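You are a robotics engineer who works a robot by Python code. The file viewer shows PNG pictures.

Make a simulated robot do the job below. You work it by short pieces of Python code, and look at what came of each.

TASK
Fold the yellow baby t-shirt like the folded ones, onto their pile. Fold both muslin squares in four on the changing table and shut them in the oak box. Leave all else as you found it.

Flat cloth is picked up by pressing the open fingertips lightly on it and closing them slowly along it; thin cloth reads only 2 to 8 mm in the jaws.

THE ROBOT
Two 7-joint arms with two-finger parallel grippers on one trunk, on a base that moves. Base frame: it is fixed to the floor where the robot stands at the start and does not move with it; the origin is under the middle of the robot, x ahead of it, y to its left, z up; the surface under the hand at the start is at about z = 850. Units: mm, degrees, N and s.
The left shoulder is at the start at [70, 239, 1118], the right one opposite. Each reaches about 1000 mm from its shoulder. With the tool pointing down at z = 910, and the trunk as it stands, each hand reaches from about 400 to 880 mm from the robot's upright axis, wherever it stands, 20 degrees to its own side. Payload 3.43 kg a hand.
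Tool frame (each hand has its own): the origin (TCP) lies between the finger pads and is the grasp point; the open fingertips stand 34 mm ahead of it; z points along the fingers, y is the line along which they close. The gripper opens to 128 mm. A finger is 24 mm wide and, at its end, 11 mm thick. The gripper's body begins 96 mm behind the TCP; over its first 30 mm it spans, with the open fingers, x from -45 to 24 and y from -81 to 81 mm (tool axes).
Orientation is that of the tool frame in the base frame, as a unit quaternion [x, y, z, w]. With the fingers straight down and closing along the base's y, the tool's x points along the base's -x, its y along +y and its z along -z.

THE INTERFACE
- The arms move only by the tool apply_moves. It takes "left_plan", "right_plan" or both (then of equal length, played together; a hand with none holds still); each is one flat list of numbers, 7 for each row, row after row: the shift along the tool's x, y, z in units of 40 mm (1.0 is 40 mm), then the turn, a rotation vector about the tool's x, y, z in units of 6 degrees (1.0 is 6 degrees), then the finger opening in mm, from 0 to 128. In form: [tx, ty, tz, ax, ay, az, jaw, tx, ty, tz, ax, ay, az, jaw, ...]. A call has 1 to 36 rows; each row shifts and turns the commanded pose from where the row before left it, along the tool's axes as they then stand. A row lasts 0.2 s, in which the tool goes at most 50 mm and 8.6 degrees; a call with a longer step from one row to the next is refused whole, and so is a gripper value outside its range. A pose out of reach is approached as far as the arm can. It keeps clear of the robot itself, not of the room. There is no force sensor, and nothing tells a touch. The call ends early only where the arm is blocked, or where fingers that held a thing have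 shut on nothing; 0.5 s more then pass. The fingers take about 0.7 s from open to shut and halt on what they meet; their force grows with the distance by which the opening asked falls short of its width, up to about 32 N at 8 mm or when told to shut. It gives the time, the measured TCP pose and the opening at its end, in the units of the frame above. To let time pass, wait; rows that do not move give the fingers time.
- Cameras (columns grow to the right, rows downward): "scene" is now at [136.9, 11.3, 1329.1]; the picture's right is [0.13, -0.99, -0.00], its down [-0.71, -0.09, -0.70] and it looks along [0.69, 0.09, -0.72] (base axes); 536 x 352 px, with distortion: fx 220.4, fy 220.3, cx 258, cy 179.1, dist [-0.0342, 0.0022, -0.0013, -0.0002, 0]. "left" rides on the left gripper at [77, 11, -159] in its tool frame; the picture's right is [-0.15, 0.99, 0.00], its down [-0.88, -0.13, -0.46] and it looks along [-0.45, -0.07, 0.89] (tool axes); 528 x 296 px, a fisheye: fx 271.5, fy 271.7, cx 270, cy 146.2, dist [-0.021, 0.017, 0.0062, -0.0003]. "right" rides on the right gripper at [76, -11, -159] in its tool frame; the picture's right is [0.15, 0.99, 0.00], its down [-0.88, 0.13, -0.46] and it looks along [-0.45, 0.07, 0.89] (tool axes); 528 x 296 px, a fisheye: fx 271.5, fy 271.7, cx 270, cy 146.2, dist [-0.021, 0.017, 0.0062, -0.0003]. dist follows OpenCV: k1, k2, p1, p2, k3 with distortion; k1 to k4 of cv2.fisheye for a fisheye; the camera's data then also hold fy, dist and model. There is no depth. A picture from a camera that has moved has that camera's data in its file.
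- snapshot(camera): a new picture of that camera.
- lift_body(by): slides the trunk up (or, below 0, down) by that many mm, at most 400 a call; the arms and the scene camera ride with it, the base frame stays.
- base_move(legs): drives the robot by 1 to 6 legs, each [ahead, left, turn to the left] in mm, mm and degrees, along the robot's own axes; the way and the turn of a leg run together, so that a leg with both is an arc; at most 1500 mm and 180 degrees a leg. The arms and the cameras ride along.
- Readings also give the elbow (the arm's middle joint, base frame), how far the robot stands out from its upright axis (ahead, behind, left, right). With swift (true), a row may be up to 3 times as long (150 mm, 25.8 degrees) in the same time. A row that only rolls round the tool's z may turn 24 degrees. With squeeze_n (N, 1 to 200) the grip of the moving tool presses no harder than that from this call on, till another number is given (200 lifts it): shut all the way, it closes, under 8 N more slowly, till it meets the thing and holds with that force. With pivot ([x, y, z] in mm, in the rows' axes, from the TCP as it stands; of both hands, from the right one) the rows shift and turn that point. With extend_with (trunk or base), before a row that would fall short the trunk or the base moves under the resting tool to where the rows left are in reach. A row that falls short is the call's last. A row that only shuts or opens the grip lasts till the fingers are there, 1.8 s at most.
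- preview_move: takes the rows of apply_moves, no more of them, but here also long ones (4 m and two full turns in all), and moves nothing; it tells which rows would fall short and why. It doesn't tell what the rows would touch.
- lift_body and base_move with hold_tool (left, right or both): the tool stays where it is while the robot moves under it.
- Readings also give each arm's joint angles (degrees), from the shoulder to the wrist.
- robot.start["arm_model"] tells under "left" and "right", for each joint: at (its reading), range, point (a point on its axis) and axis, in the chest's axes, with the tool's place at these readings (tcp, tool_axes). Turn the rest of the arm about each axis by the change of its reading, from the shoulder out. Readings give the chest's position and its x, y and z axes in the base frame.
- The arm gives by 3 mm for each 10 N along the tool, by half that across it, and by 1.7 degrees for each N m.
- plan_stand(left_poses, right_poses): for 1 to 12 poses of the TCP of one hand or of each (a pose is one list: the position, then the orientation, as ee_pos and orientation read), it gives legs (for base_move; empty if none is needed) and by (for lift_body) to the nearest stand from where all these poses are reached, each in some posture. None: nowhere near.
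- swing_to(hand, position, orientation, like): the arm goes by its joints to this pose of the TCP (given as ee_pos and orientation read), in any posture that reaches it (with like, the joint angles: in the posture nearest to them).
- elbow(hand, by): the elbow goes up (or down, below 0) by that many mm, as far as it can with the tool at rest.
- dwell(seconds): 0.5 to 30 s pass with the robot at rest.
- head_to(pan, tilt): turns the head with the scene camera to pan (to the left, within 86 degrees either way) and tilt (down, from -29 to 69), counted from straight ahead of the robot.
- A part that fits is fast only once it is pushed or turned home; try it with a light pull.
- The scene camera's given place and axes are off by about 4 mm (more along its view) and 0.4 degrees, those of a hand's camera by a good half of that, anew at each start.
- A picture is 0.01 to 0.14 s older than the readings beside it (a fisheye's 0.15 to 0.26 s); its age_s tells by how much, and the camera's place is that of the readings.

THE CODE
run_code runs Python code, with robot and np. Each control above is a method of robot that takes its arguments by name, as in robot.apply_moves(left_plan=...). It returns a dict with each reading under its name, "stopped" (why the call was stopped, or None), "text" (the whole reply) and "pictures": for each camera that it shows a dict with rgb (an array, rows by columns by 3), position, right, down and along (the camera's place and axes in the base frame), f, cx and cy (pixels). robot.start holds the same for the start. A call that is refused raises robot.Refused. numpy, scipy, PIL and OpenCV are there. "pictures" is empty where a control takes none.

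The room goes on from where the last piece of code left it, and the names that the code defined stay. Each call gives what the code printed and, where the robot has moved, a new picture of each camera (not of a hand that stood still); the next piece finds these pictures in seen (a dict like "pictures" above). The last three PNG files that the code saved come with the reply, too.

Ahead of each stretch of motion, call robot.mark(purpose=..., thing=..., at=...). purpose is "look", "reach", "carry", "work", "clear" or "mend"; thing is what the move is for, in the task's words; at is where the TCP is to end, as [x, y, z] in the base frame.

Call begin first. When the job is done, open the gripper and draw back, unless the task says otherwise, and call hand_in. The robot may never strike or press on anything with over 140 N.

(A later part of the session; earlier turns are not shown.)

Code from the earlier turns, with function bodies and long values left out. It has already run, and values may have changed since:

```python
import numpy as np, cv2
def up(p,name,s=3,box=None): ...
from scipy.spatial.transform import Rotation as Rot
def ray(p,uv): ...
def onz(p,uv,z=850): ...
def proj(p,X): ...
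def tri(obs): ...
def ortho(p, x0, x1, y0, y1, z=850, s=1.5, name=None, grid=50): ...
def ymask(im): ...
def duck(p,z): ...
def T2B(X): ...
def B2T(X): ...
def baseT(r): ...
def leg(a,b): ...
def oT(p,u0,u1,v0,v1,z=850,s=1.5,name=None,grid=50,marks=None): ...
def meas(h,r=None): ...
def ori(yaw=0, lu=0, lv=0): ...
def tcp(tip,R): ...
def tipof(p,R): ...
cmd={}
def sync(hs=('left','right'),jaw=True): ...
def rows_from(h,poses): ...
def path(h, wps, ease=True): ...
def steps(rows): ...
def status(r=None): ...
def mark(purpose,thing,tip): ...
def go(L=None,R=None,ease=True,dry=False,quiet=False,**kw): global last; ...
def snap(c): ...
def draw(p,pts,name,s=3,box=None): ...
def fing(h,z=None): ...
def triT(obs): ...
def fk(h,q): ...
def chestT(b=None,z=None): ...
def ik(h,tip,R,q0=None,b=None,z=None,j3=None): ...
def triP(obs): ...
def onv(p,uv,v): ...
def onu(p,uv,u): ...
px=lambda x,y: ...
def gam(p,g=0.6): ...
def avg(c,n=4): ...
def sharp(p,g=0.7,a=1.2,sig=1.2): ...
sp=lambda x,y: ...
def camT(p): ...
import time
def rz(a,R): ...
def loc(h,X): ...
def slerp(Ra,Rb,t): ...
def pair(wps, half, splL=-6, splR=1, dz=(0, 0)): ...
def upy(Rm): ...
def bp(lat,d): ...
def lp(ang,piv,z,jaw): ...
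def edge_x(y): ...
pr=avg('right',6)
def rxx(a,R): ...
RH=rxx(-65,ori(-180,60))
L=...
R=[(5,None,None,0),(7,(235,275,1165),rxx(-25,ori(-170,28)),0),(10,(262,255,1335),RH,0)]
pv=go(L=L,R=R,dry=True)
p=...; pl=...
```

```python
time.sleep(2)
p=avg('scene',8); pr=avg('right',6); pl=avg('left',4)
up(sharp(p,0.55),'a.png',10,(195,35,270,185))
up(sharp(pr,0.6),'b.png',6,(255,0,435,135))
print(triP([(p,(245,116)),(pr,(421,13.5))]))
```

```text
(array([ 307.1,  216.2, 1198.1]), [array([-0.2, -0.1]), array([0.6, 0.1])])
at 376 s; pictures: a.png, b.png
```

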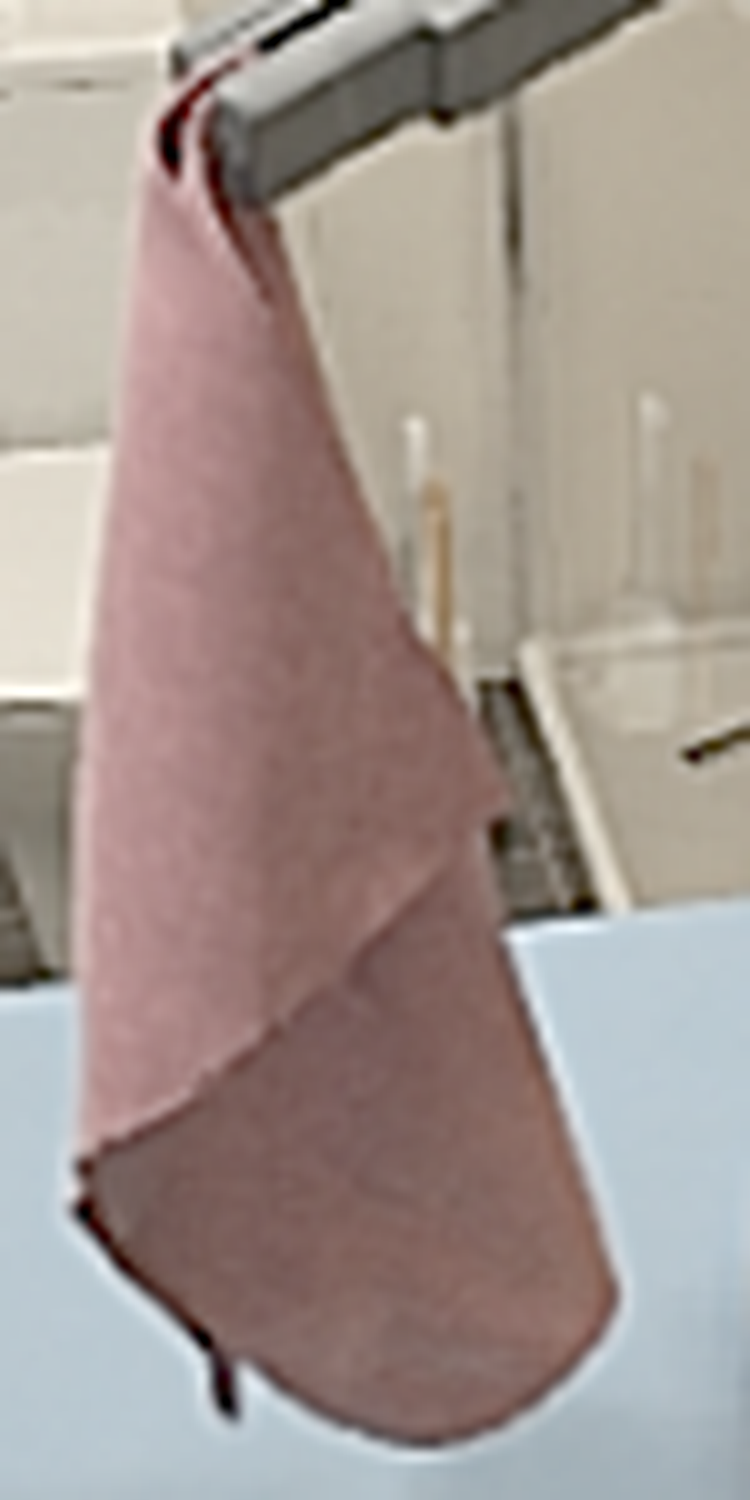

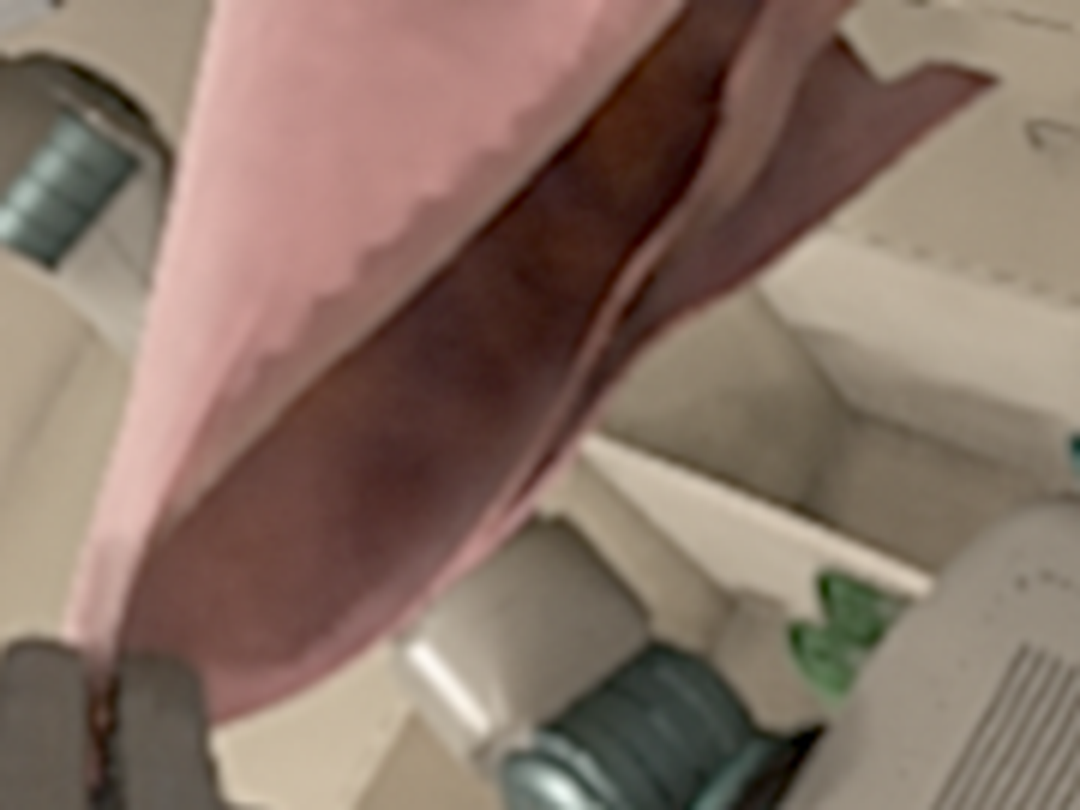

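```python
RH2=ori(-238,20,12)
print(RH2.as_matrix().T.round(2).tolist(),ik('right',(285,285,1330),RH2))
R=[(10,(285,285,1330),RH2,0)]
pv=go(R=R,dry=True)
if 'every row' in pv['text']:
    mark('mend','pink muslin square',R[-1][1])
    go(R=R)
    time.sleep(2.3)
    p=avg('scene',4); pl=avg('left',4)
    up(sharp(p,0.6),'a.png',6,(170,20,310,200))
    up(sharp(pl,0.8),'b.png',4,(160,0,400,220))
```

```text
[[0.78, 0.49, -0.4], [0.53, -0.85, -0.01], [-0.34, -0.2, -0.92]] ([102, 17, -62, 62, -69, 114, 117], 0.0, [561.0, 123.0, 1395.0])
[(np.float64(3.8), np.float64(5.7), 10)] 1.0
every row is in reach
left tip [  79.4  259.8 1173.4] err [-0.6 -0.1 -1.8] deg 0.5 gap 80.3 j [58, 52, -46, 98, 132, -65, -58]
right tip [ 283.3  286.5 1330.6] err [-1.9  1.7  0.6] deg 0.6 gap 2.6 j [112, 20, -83, 63, -54, 104, 112]
t 378.8 stopped None chest z 1288.7 base [ 219.8 -347.9   89.5]
["right joints allow a turn about the tool's z of: [90.0, -290.0]"]
at 382 s; pictures: scene, right, a.png, b.png
```

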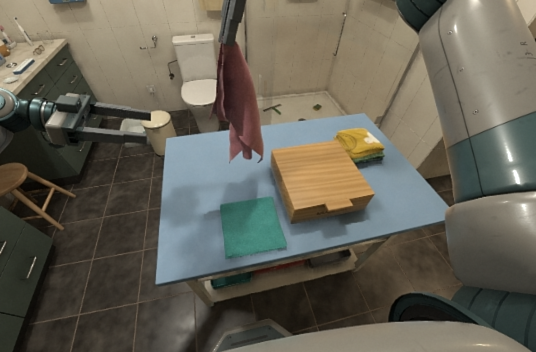

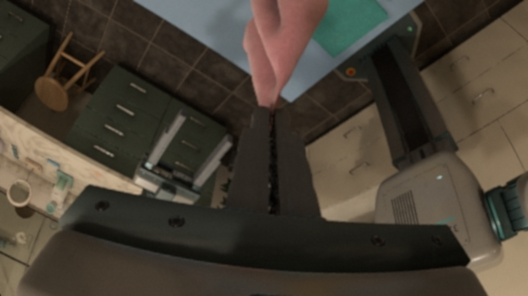

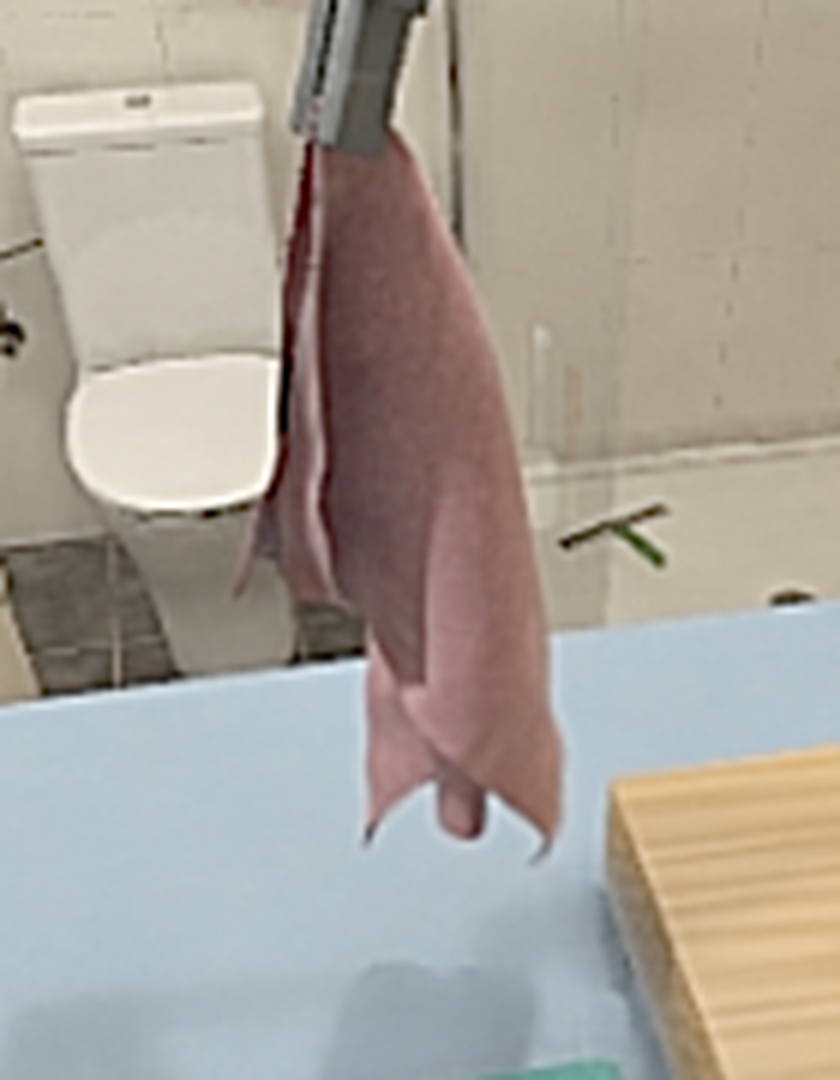

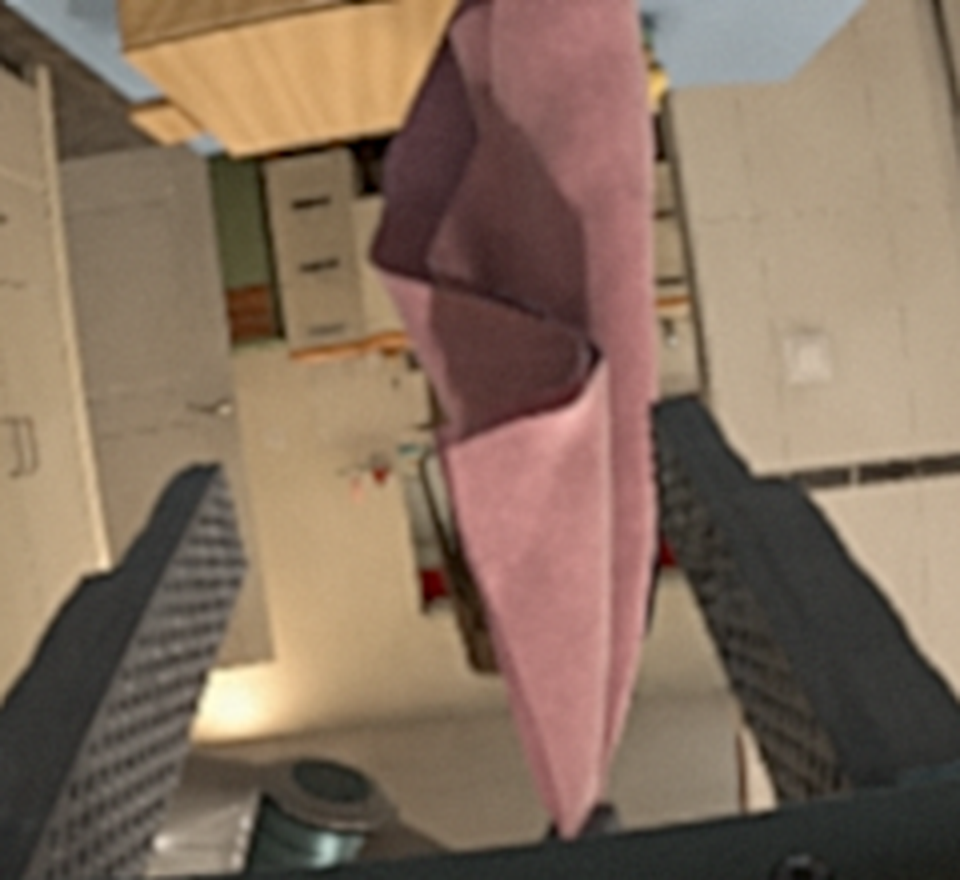

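```python
time.sleep(2.3)
p=avg('scene',8); pl=avg('left',6)
up(sharp(p,0.55),'a.png',14,(200,70,265,145))
up(sharp(pl,0.6),'b.png',8,(235,45,335,170))
print(triP([(p,(209.3,119.7)),(pl,(271.3,111))]))
print(triP([(p,(215.5,113)),(pl,(310.5,90))]))
print(triP([(p,(240,134)),(pl,(252.5,65))]))
print(triP([(p,(226,119.5)),(pl,(273,110))]))
```

```text
(array([ 224.5,  255.6, 1171.5]), [array([0.1, 0.5]), array([0.7, 0.7])])
(array([ 242.5,  311.9, 1150.7]), [array([0.2, 0.7]), array([1. , 1.1])])
(array([ 294.6,  241.6, 1109. ]), [array([-0.1,  5.7]), array([6.9, 6.6])])
(array([ 265. ,  255. , 1169.5]), [array([-0.1, -0.5]), array([-0.6, -0.7])])
at 382 s; pictures: a.png, b.png
```

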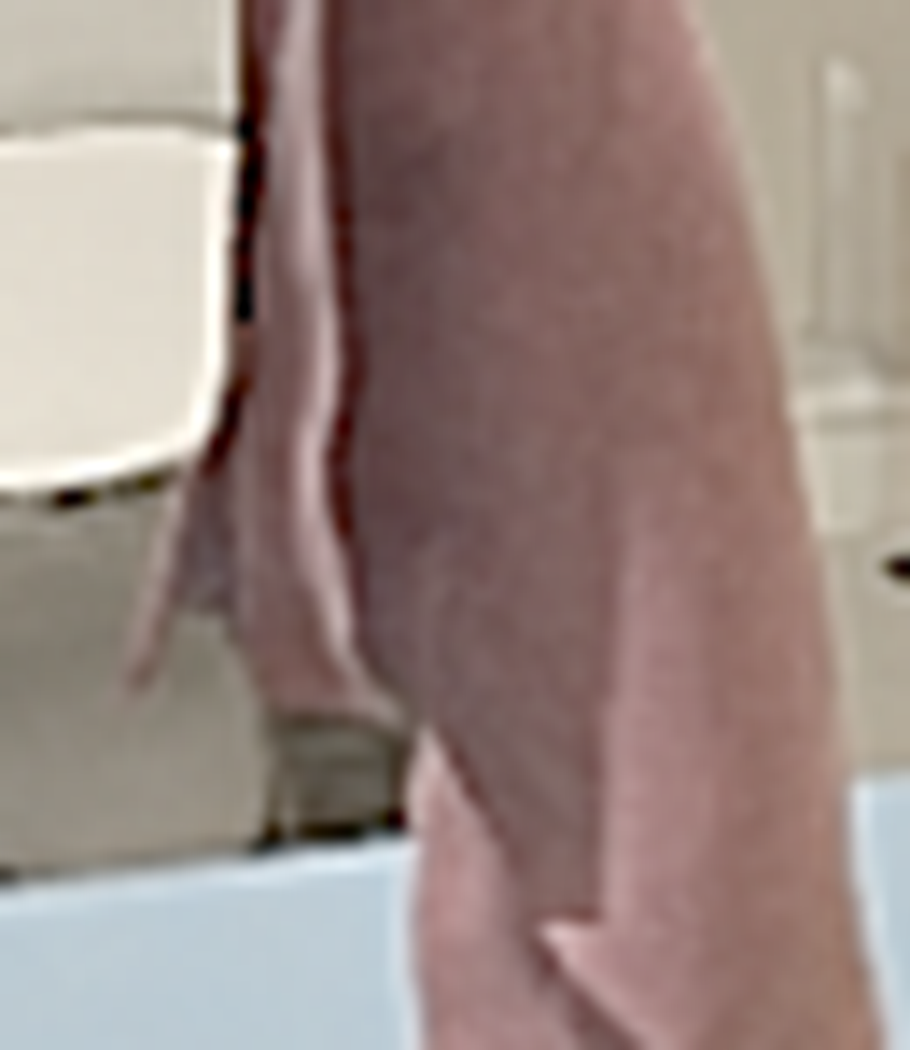

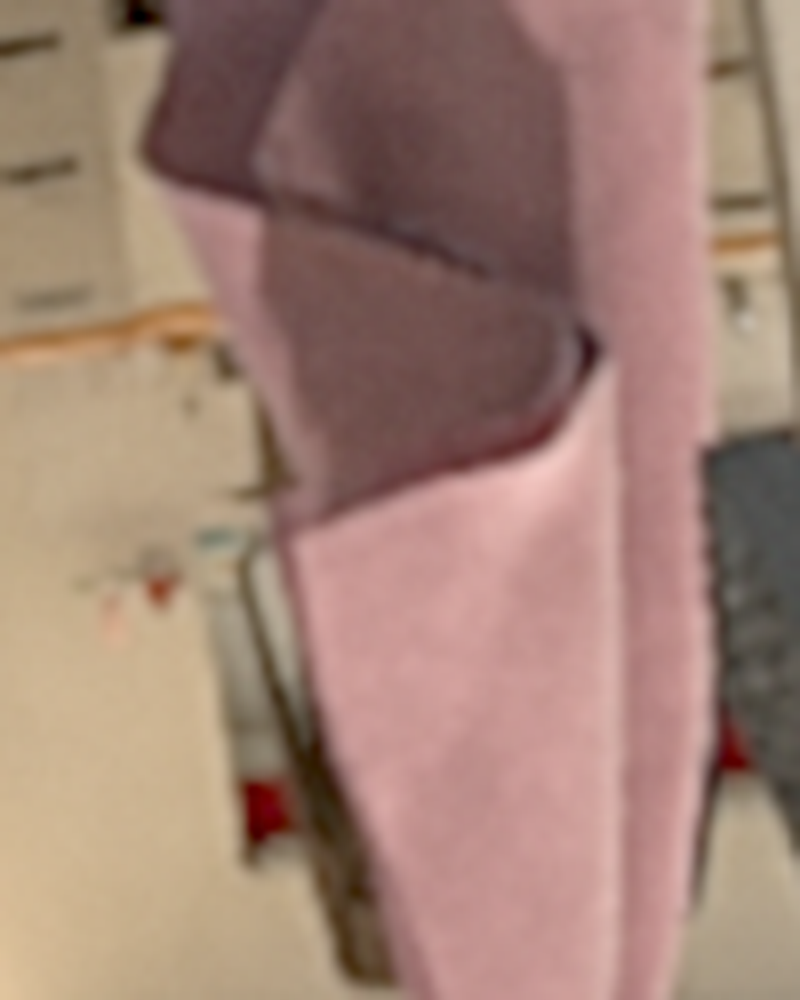

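```python
RH3=rz(-40,RH2)
R=[(10,(290,280,1330),RH3,0)]
L=[(10,(178,235,1206),rz(38,ori(-90,-72)),70)]
print(ik('right',R[-1][1],RH3),ik('left',L[-1][1],L[-1][2]))
pv=go(L=L,R=R,dry=True)
if 'every row' in pv['text']:
    mark('reach','pink muslin square',L[-1][1])
    go(L=L,R=R)
    time.sleep(2.3)
    p=avg('scene',4); pl=avg('left',4)
    up(sharp(p,0.55),'a.png',9,(180,60,290,170))
    up(sharp(pl,0.6),'b.png',5,(180,10,370,220))
```

```text
([114, 29, -83, 83, -62, 89, 158], 0.0, [644.0, 72.0, 1451.0]) ([56, 47, -46, 137, 52, -53, 32], 0.0, [-314.0, -5.0, 1135.0])
[(np.float64(14.9), np.float64(3.8), 10), (np.float64(1.8), np.float64(4.0), 10)] 1.0
every row is in reach
left tip [ 177.   234.  1205.1] err [-1.1 -0.7 -0.8] deg 0.5 gap 71.0 j [63, 52, -56, 138, 50, -48, 38]
right tip [ 287.7  280.9 1329.9] err [-2.4  1.2 -0. ] deg 0.6 gap 2.6 j [118, 29, -89, 84, -58, 86, 156]
t 385.0 stopped None chest z 1288.5 base [ 219.8 -347.9   89.5]
["left joints allow a turn about the tool's z of: [310.0, -180.0]", "right joints allow a turn about the tool's z of: [50.0, -330.0]"]
at 386 s; pictures: scene, right, left, a.png, b.png
```

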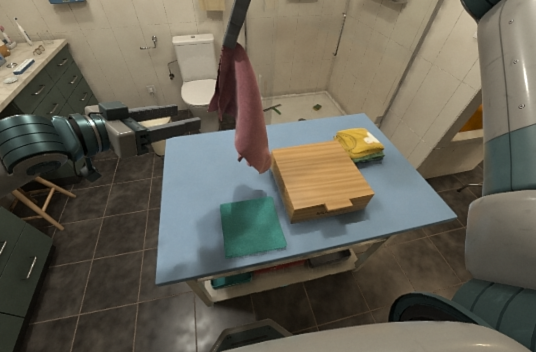

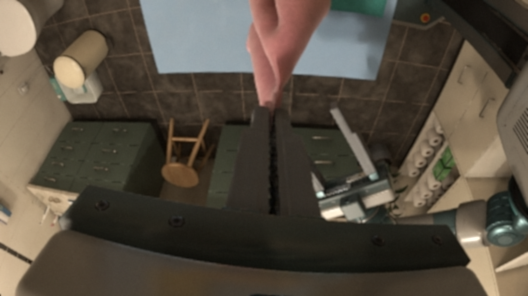

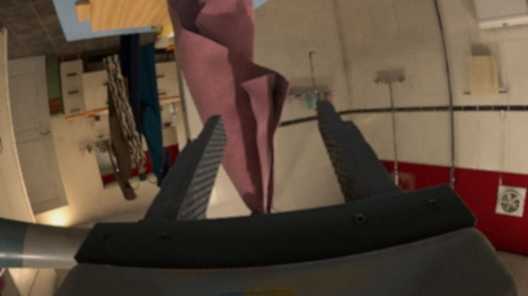

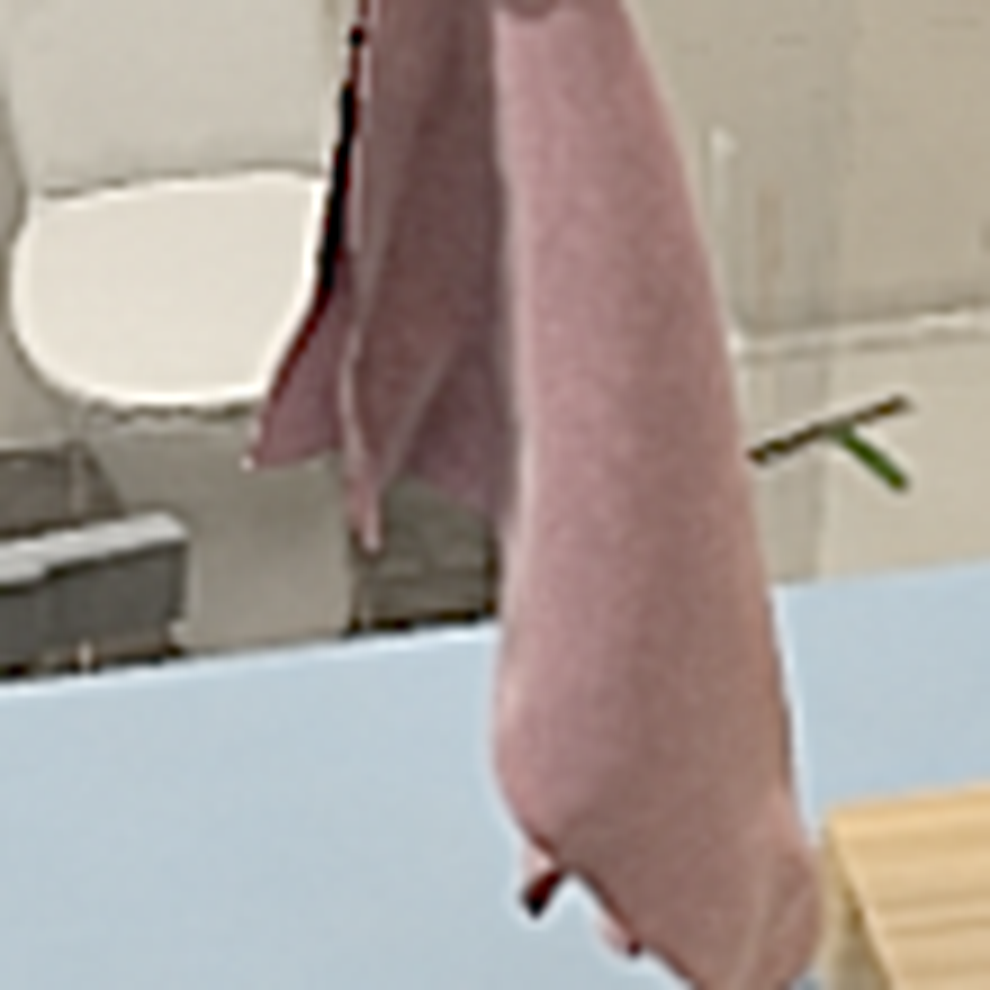

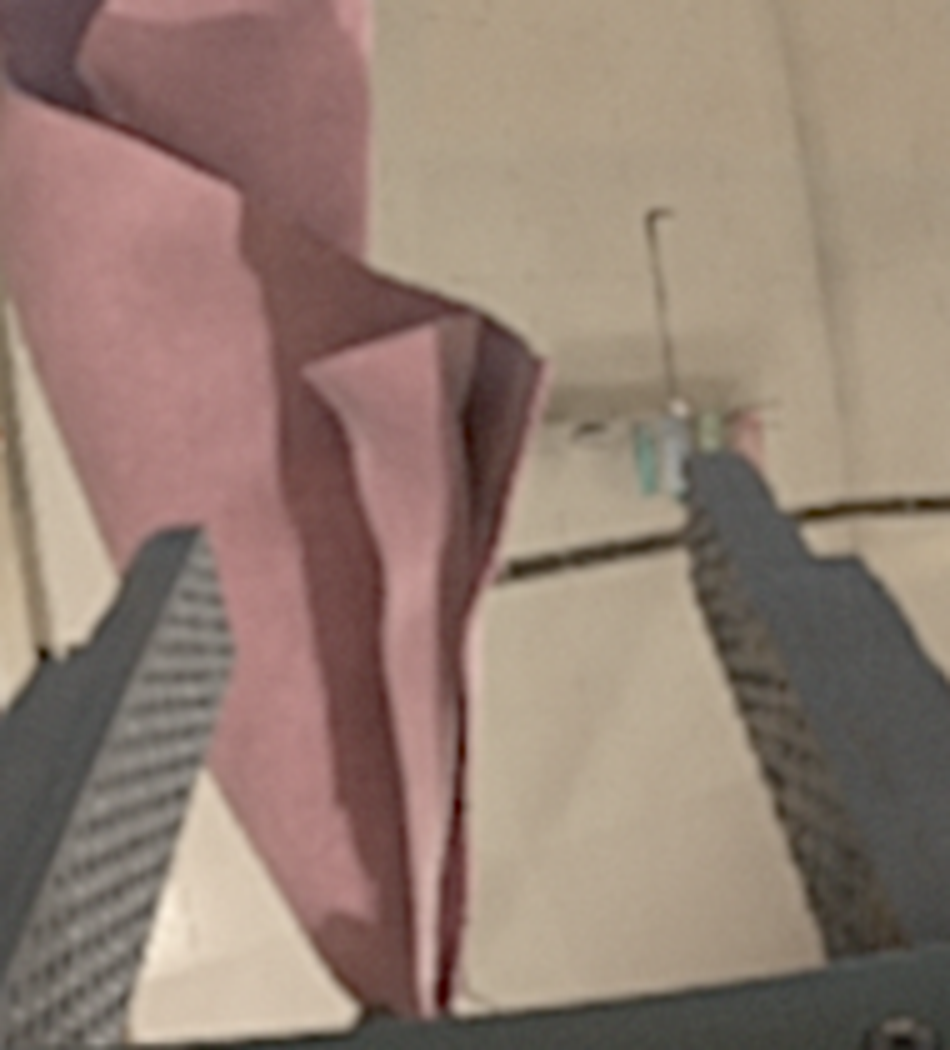

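```python
time.sleep(2.3)
p=avg('scene',8); pl=avg('left',6)
up(sharp(p,0.5),'a.png',18,(198,85,248,135))
up(sharp(pl,0.55),'b.png',9,(200,35,310,150))
P_,R_=meas('left'); T_=tipof(P_,R_)
for n,a,b in [('A',(221,120.5),(240.5,84)),('B',(207,111.3),(288.5,81.5)),('Abend',(223,113),(267,74.5)),('bend',(226,113),(275,72)),('ret',(235,120),(240,57)),('Aedge',(218.5,104),(250.5,102))]:
    X,e=triP([(p,a),(pl,b)]); print(n,X,np.round(e,1).tolist(),R_.inv().apply(X-T_).round(1))
```

```text
A [ 253.1  255.4 1166.5] [[-0.0, -0.1], [-0.1, -0.1]] [ 14.1 -29.4  81.7]
B [ 222.3  294.8 1171.4] [[0.1, 0.2], [0.4, 0.4]] [ 9.2 20.6 79.8]
Abend [ 262.6  298.1 1157.8] [[0.2, 0.4], [0.7, 0.7]] [ 11.7  -1.3 116.3]
bend [ 270.2  313.  1151.3] [[-0.4, -1.0], [-1.6, -1.5]] [ 13.2   5.9 132.7]
ret [ 292.6  286.3 1133.4] [[0.7, 2.2], [3.4, 3.6]] [ 29.9 -28.9 139.7]
Aedge [ 255.6  271.6 1193.3] [[1.5, 3.3], [5.2, 5.6]] [-15.1 -18.2  84.7]
at 386 s; pictures: a.png, b.png
```

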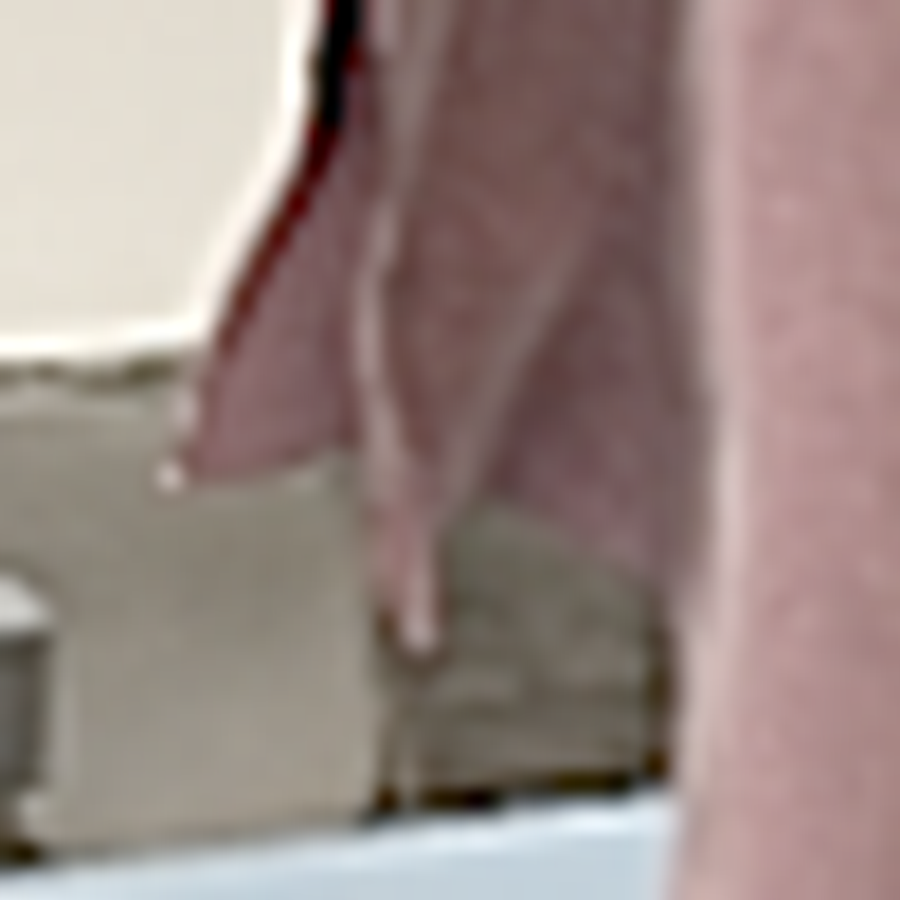

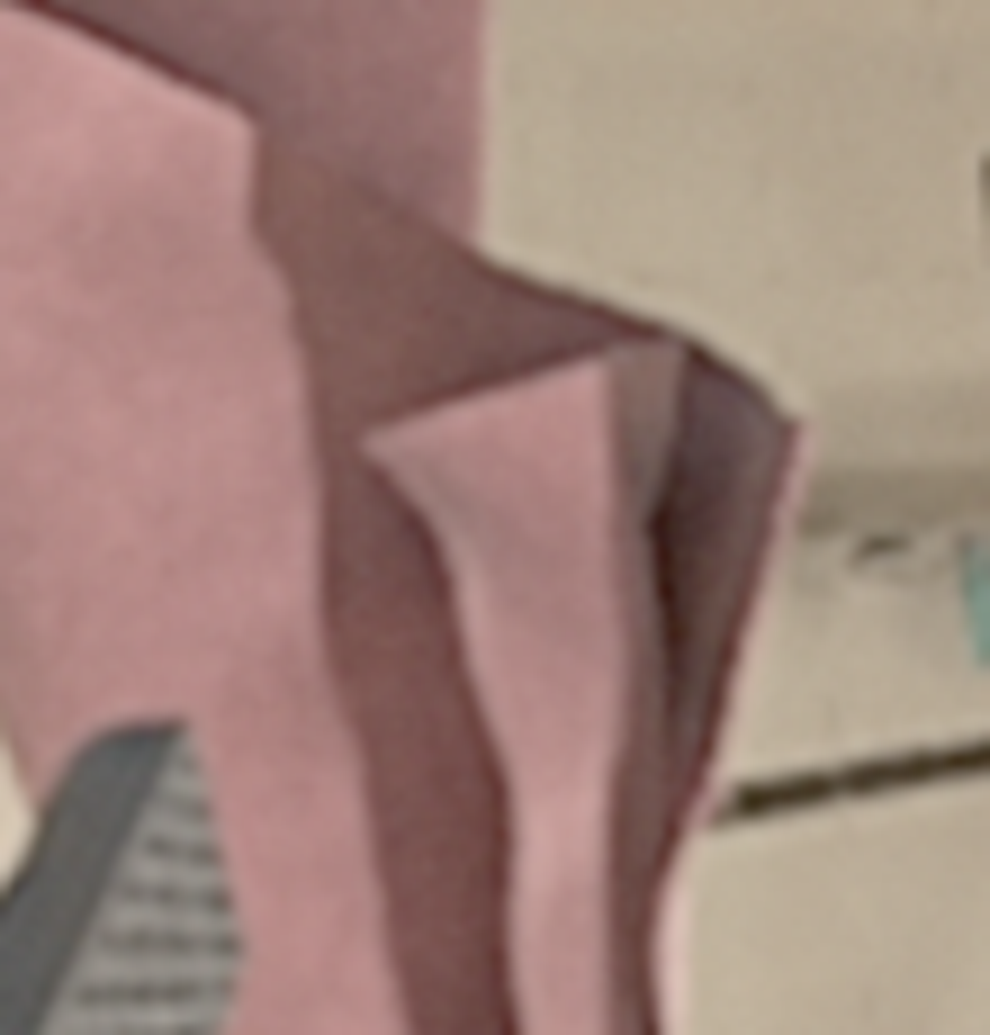

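```python
Rc=cmd['left'][1]; Tc=tipof(cmd['left'][0],Rc)
w1=Tc+Rc.apply([4,-3,50]); w2=Tc+Rc.apply([4,-3,101])
mark('reach','pink muslin square',w2)
go(L=[(4,w1,None,76),(5,w2,None,76)])
p=avg('scene',3); pl=avg('left',3)
draw(sharp(p,0.5),fing('left'),'a.png',14,(188,80,258,140))
draw(sharp(pl,0.55),fing('left'),'b.png',5,(180,40,360,200))
```

```text
left tip [ 253.6  290.1 1170.1] err [-1.1 -0.8 -0.9] deg 0.4 gap 77.3 j [62, 38, -60, 127, 41, -49, 37]
right tip [ 288.1  280.6 1330. ] err [-2.   1.   0.1] deg 0.6 gap 2.6 j [118, 29, -89, 84, -58, 86, 156]
t 388.2 stopped None chest z 1288.4 base [ 219.8 -347.9   89.5]
["left joints allow a turn about the tool's z of: [320.0, -190.0]"]
at 388 s; pictures: scene, left, a.png, b.png
```

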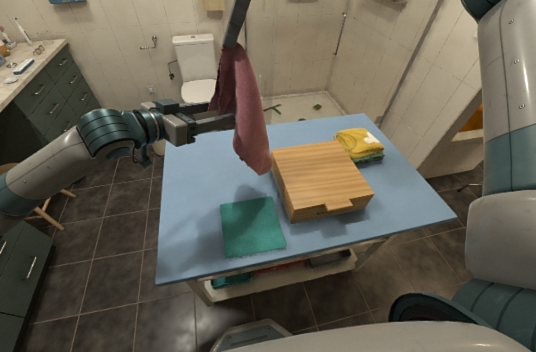

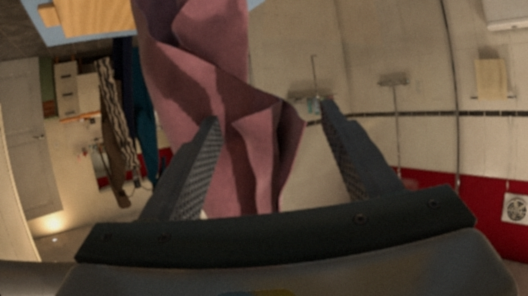

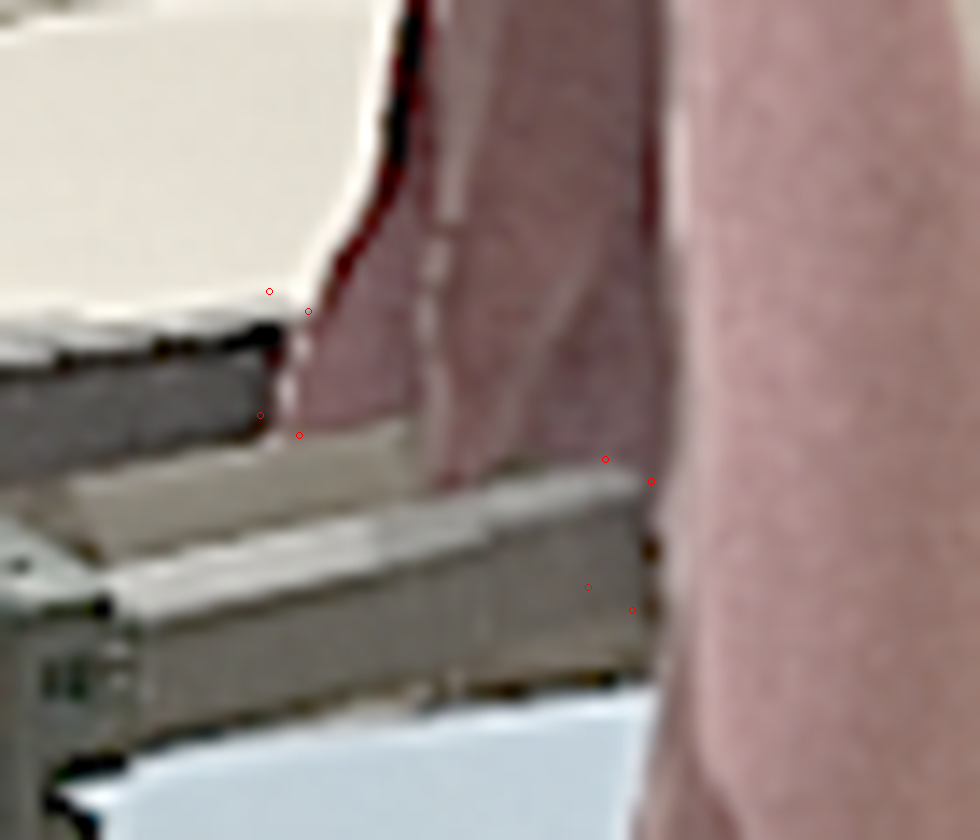

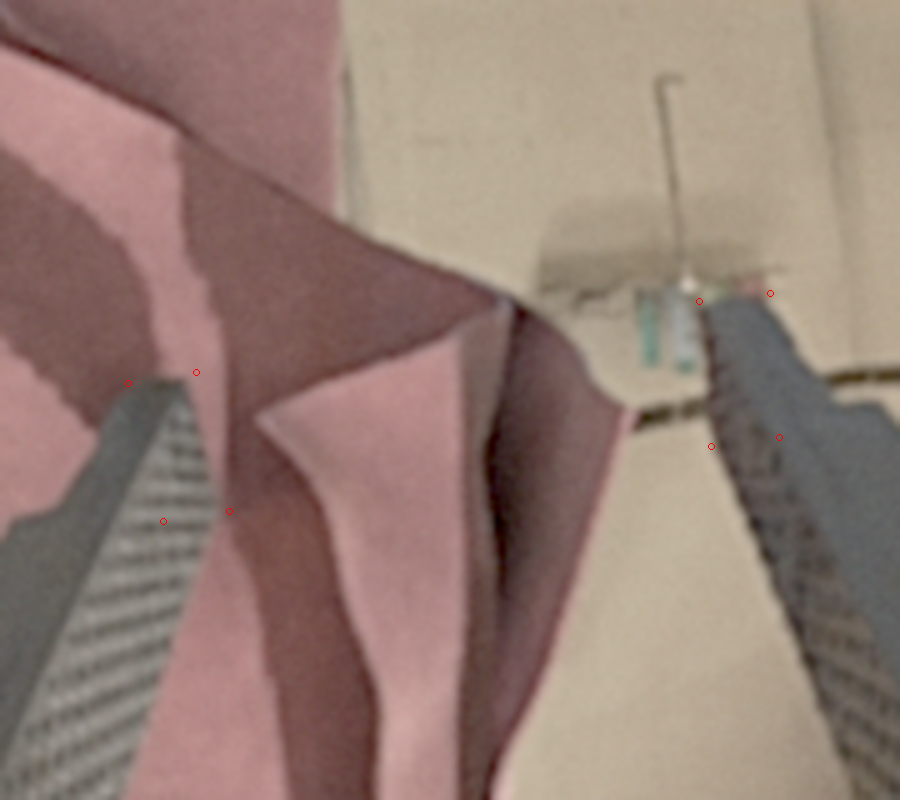

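```python
mark('reach','pink muslin square',w2)
go(L=[(7,None,None,0),(1,None,None,0)])
p=avg('scene',3); up(sharp(p,0.5),'c.png',14,(188,80,258,140))
RRh=ori(-268,58); RLh=ori(-90,-18)
print(ik('right',(168,135,1262),RRh))
R=[(8,(245,225,1312),ori(-273,42,-3),0),(9,(168,135,1262),RRh,0)]
L=[(8,(132,228,1207),rz(16,ori(-90,-48)),0),(9,(18,135,1252),RLh,0)]
pv=go(L=L,R=R,dry=True)
```

```text
left tip [ 253.7  290.2 1169.8] err [-0.9 -0.9 -1.3] deg 0.3 gap 2.6 j [62, 38, -60, 127, 40, -49, 37]
right tip [ 288.3  280.8 1329.9] err [-1.8  1.1 -0. ] deg 0.6 gap 2.6 j [118, 29, -89, 84, -58, 86, 156]
t 391.0 stopped None chest z 1288.4 base [ 219.8 -347.9   89.5]
["left joints allow a turn about the tool's z of: [320.0, -190.0]"]
([104, 41, -89, 122, -61, 37, 162], 0.0, [723.0, 48.0, 1376.0])
[(np.float64(23.0), np.float64(4.1), 17), (np.float64(19.0), np.float64(2.4), 17)] 1.0
every row is in reach
at 391 s; pictures: scene, left, c.png
```

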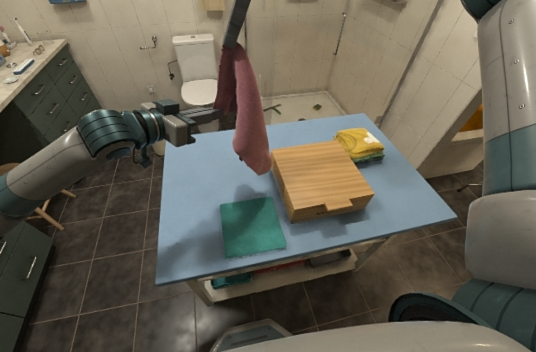

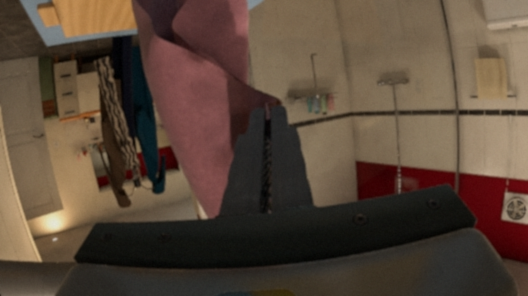

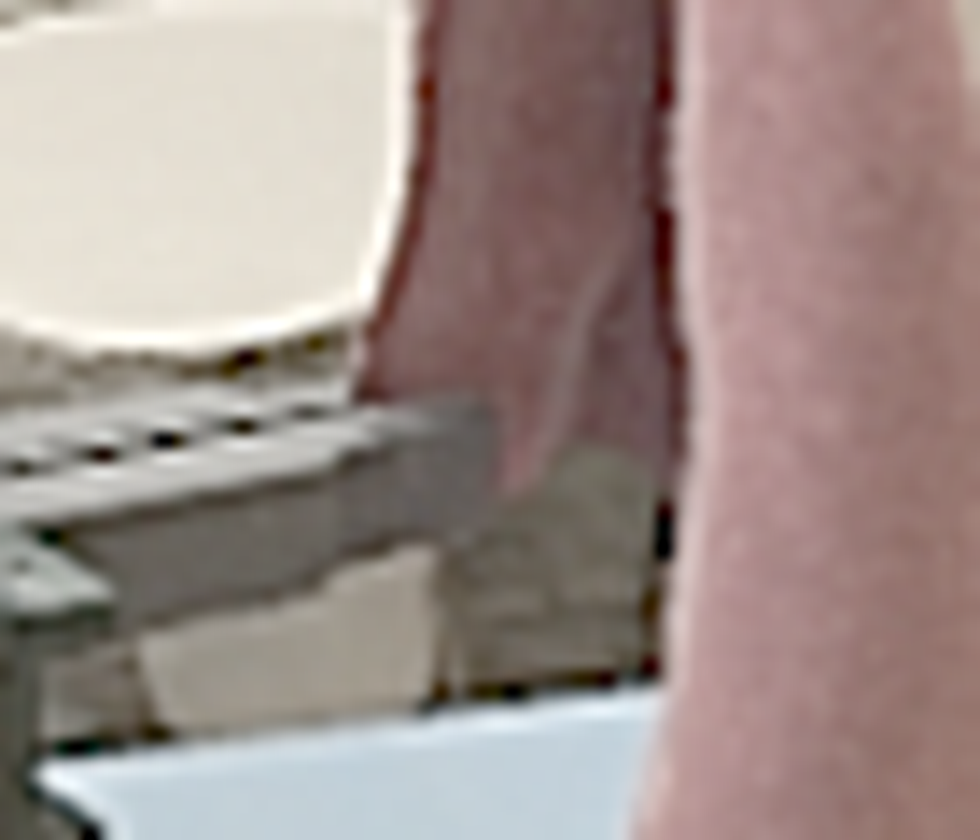

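```python
mark('work','pink muslin square',R[-1][1])
go(L=L,R=R)
time.sleep(2.3)
p=avg('scene',4); up(sharp(p,0.65),'a.png',5,(60,90,260,280))
pl=avg('left',3); up(sharp(pl,0.7),'b.png',4,(170,0,370,160))
pr=avg('right',3); up(sharp(pr,0.7),'c.png',3,(130,0,430,200))
```

```text
left tip [  16.   134.3 1250.4] err [-2.1 -0.6 -1.6] deg 0.3 gap 2.6 j [101, 53, -66, 116, 118, -98, -18]
right tip [ 166.4  135.2 1262.5] err [-1.7  0.4  0.6] deg 0.5 gap 2.6 j [101, 41, -84, 122, -65, 40, 166]
t 395.1 stopped None chest z 1287.5 base [ 219.8 -347.9   89.5]
["left joints allow a turn about the tool's z of: [160.0, -200.0]", "right joints allow a turn about the tool's z of: [110.0, -350.0]"]
at 396 s; pictures: scene, right, left, a.png, b.png, c.png
```

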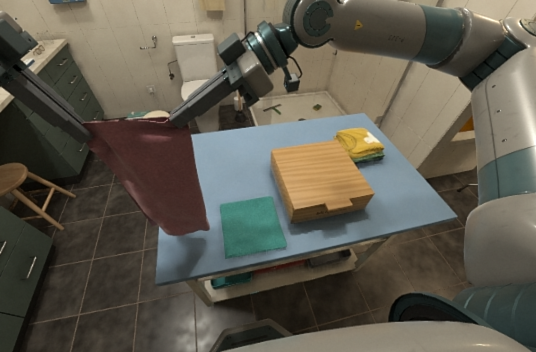

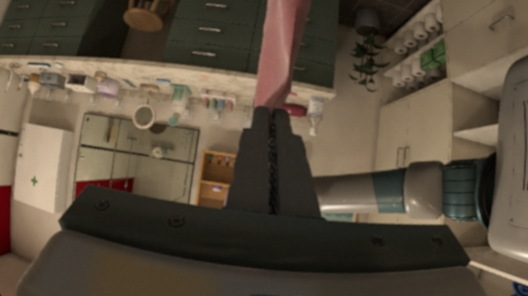

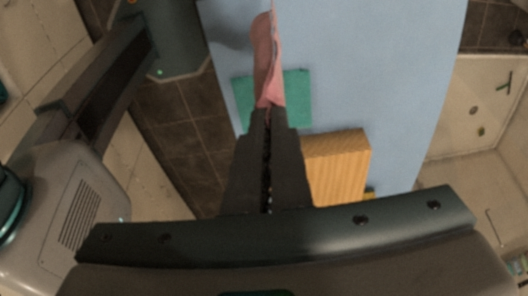

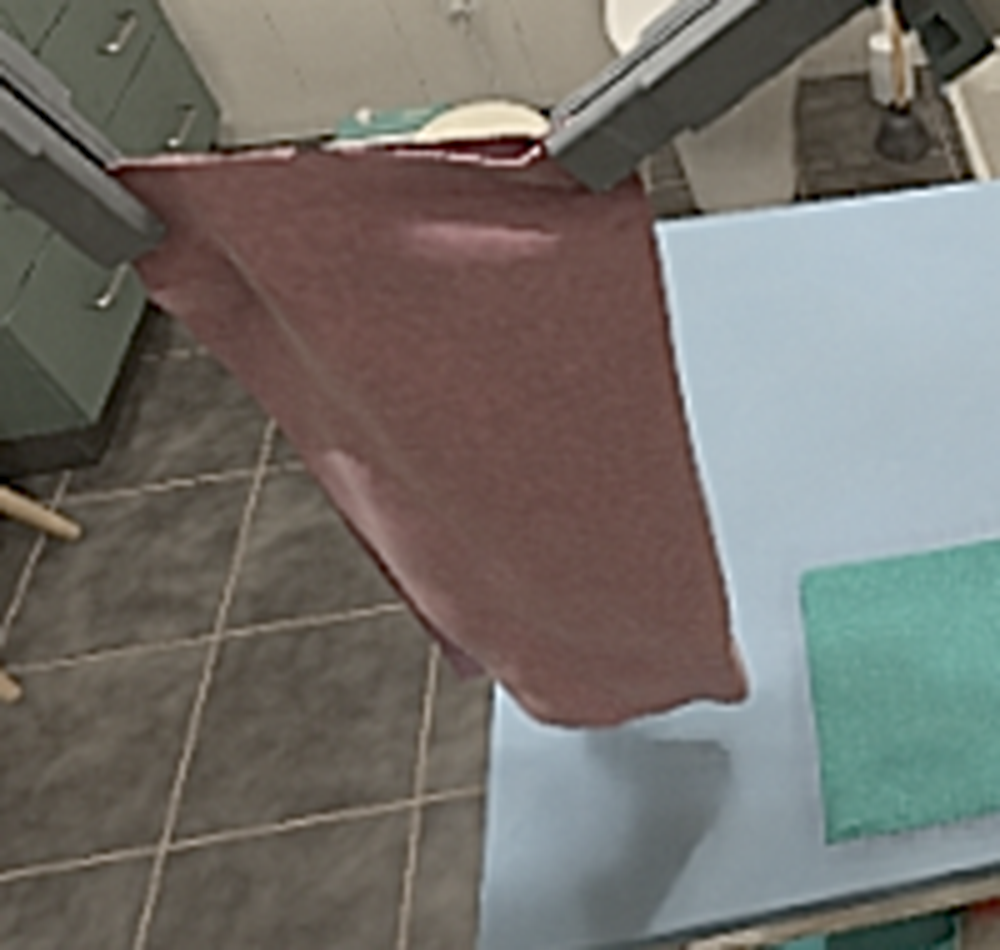

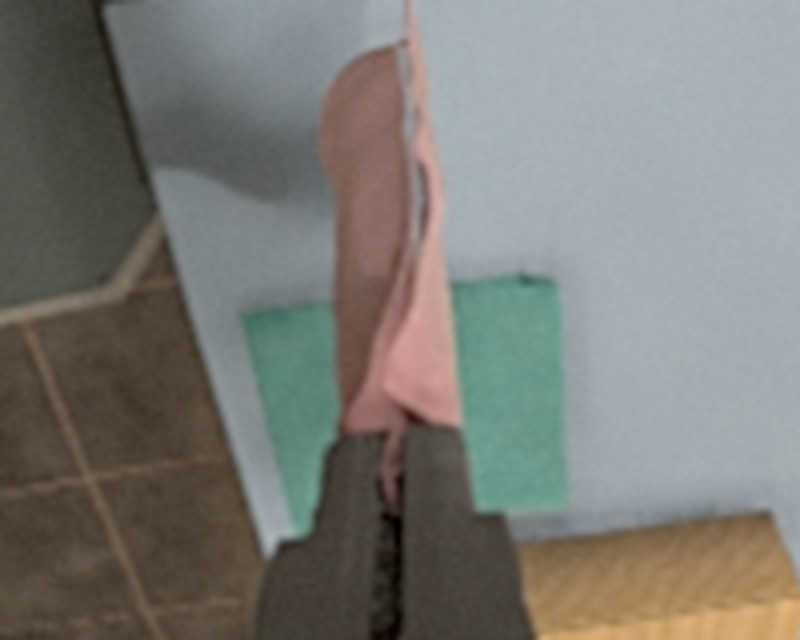

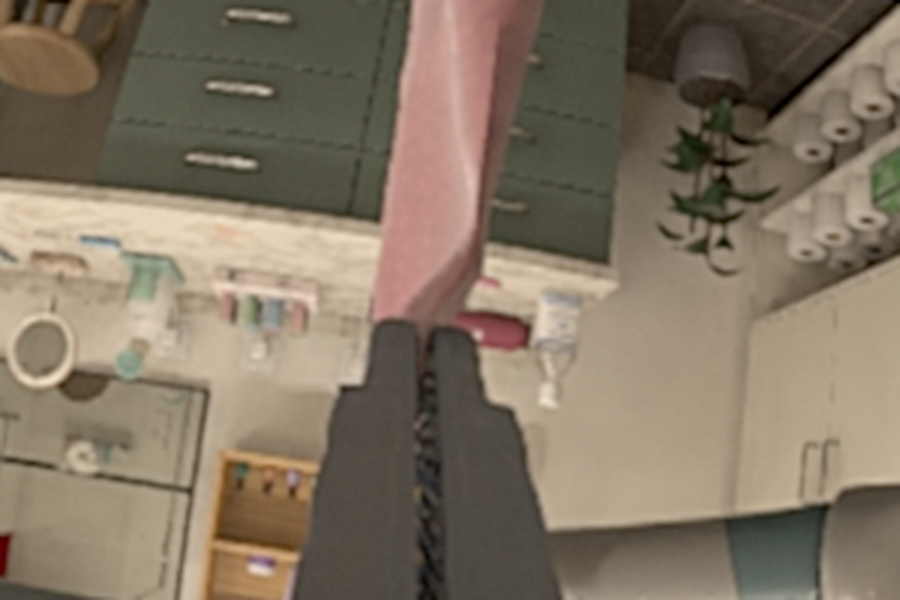

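```python
print(onv(p,[(152,225),(209,229),(178,235),(159,226)],135))
RRh=ori(-266,68); RLh=ori(-90,3)
R=[(6,(172,105,1240),RRh,0)]
L=[(6,(11,105,1230),RLh,0)]
pv=go(L=L,R=R,dry=True)
if 'every row' in pv['text']:
    mark('work','pink muslin square',R[-1][1])
    go(L=L,R=R)
    time.sleep(2.3)
    p=avg('scene',4); up(sharp(p,0.65),'a.png',5,(50,100,250,290))
    pl=avg('left',3); up(sharp(pl,0.7),'b.png',4,(170,0,370,160))
```

```text
[[ 15.9 135.  936. ]
 [162.9 135.  852.5]
 [ 65.4 135.  851.4]
 [ 31.3 135.  924.2]]
[(np.float64(7.8), np.float64(3.5), 6), (np.float64(8.5), np.float64(1.7), 6)] 1.0
every row is in reach
left tip [  10.3  104.8 1228.8] err [-0.9  0.  -1.2] deg 0.5 gap 2.6 j [111, 45, -79, 122, 116, -106, -8]
right tip [ 170.9  104.9 1240.7] err [-1.1  0.   0.8] deg 0.4 gap 2.6 j [94, 46, -84, 131, -72, 27, 164]
t 397.5 stopped None chest z 1288.2 base [ 219.8 -347.9   89.5]
["left joints allow a turn about the tool's z of: [160.0, -190.0]", "right joints allow a turn about the tool's z of: [140.0, -340.0]"]
at 398 s; pictures: scene, right, left, a.png, b.png
```

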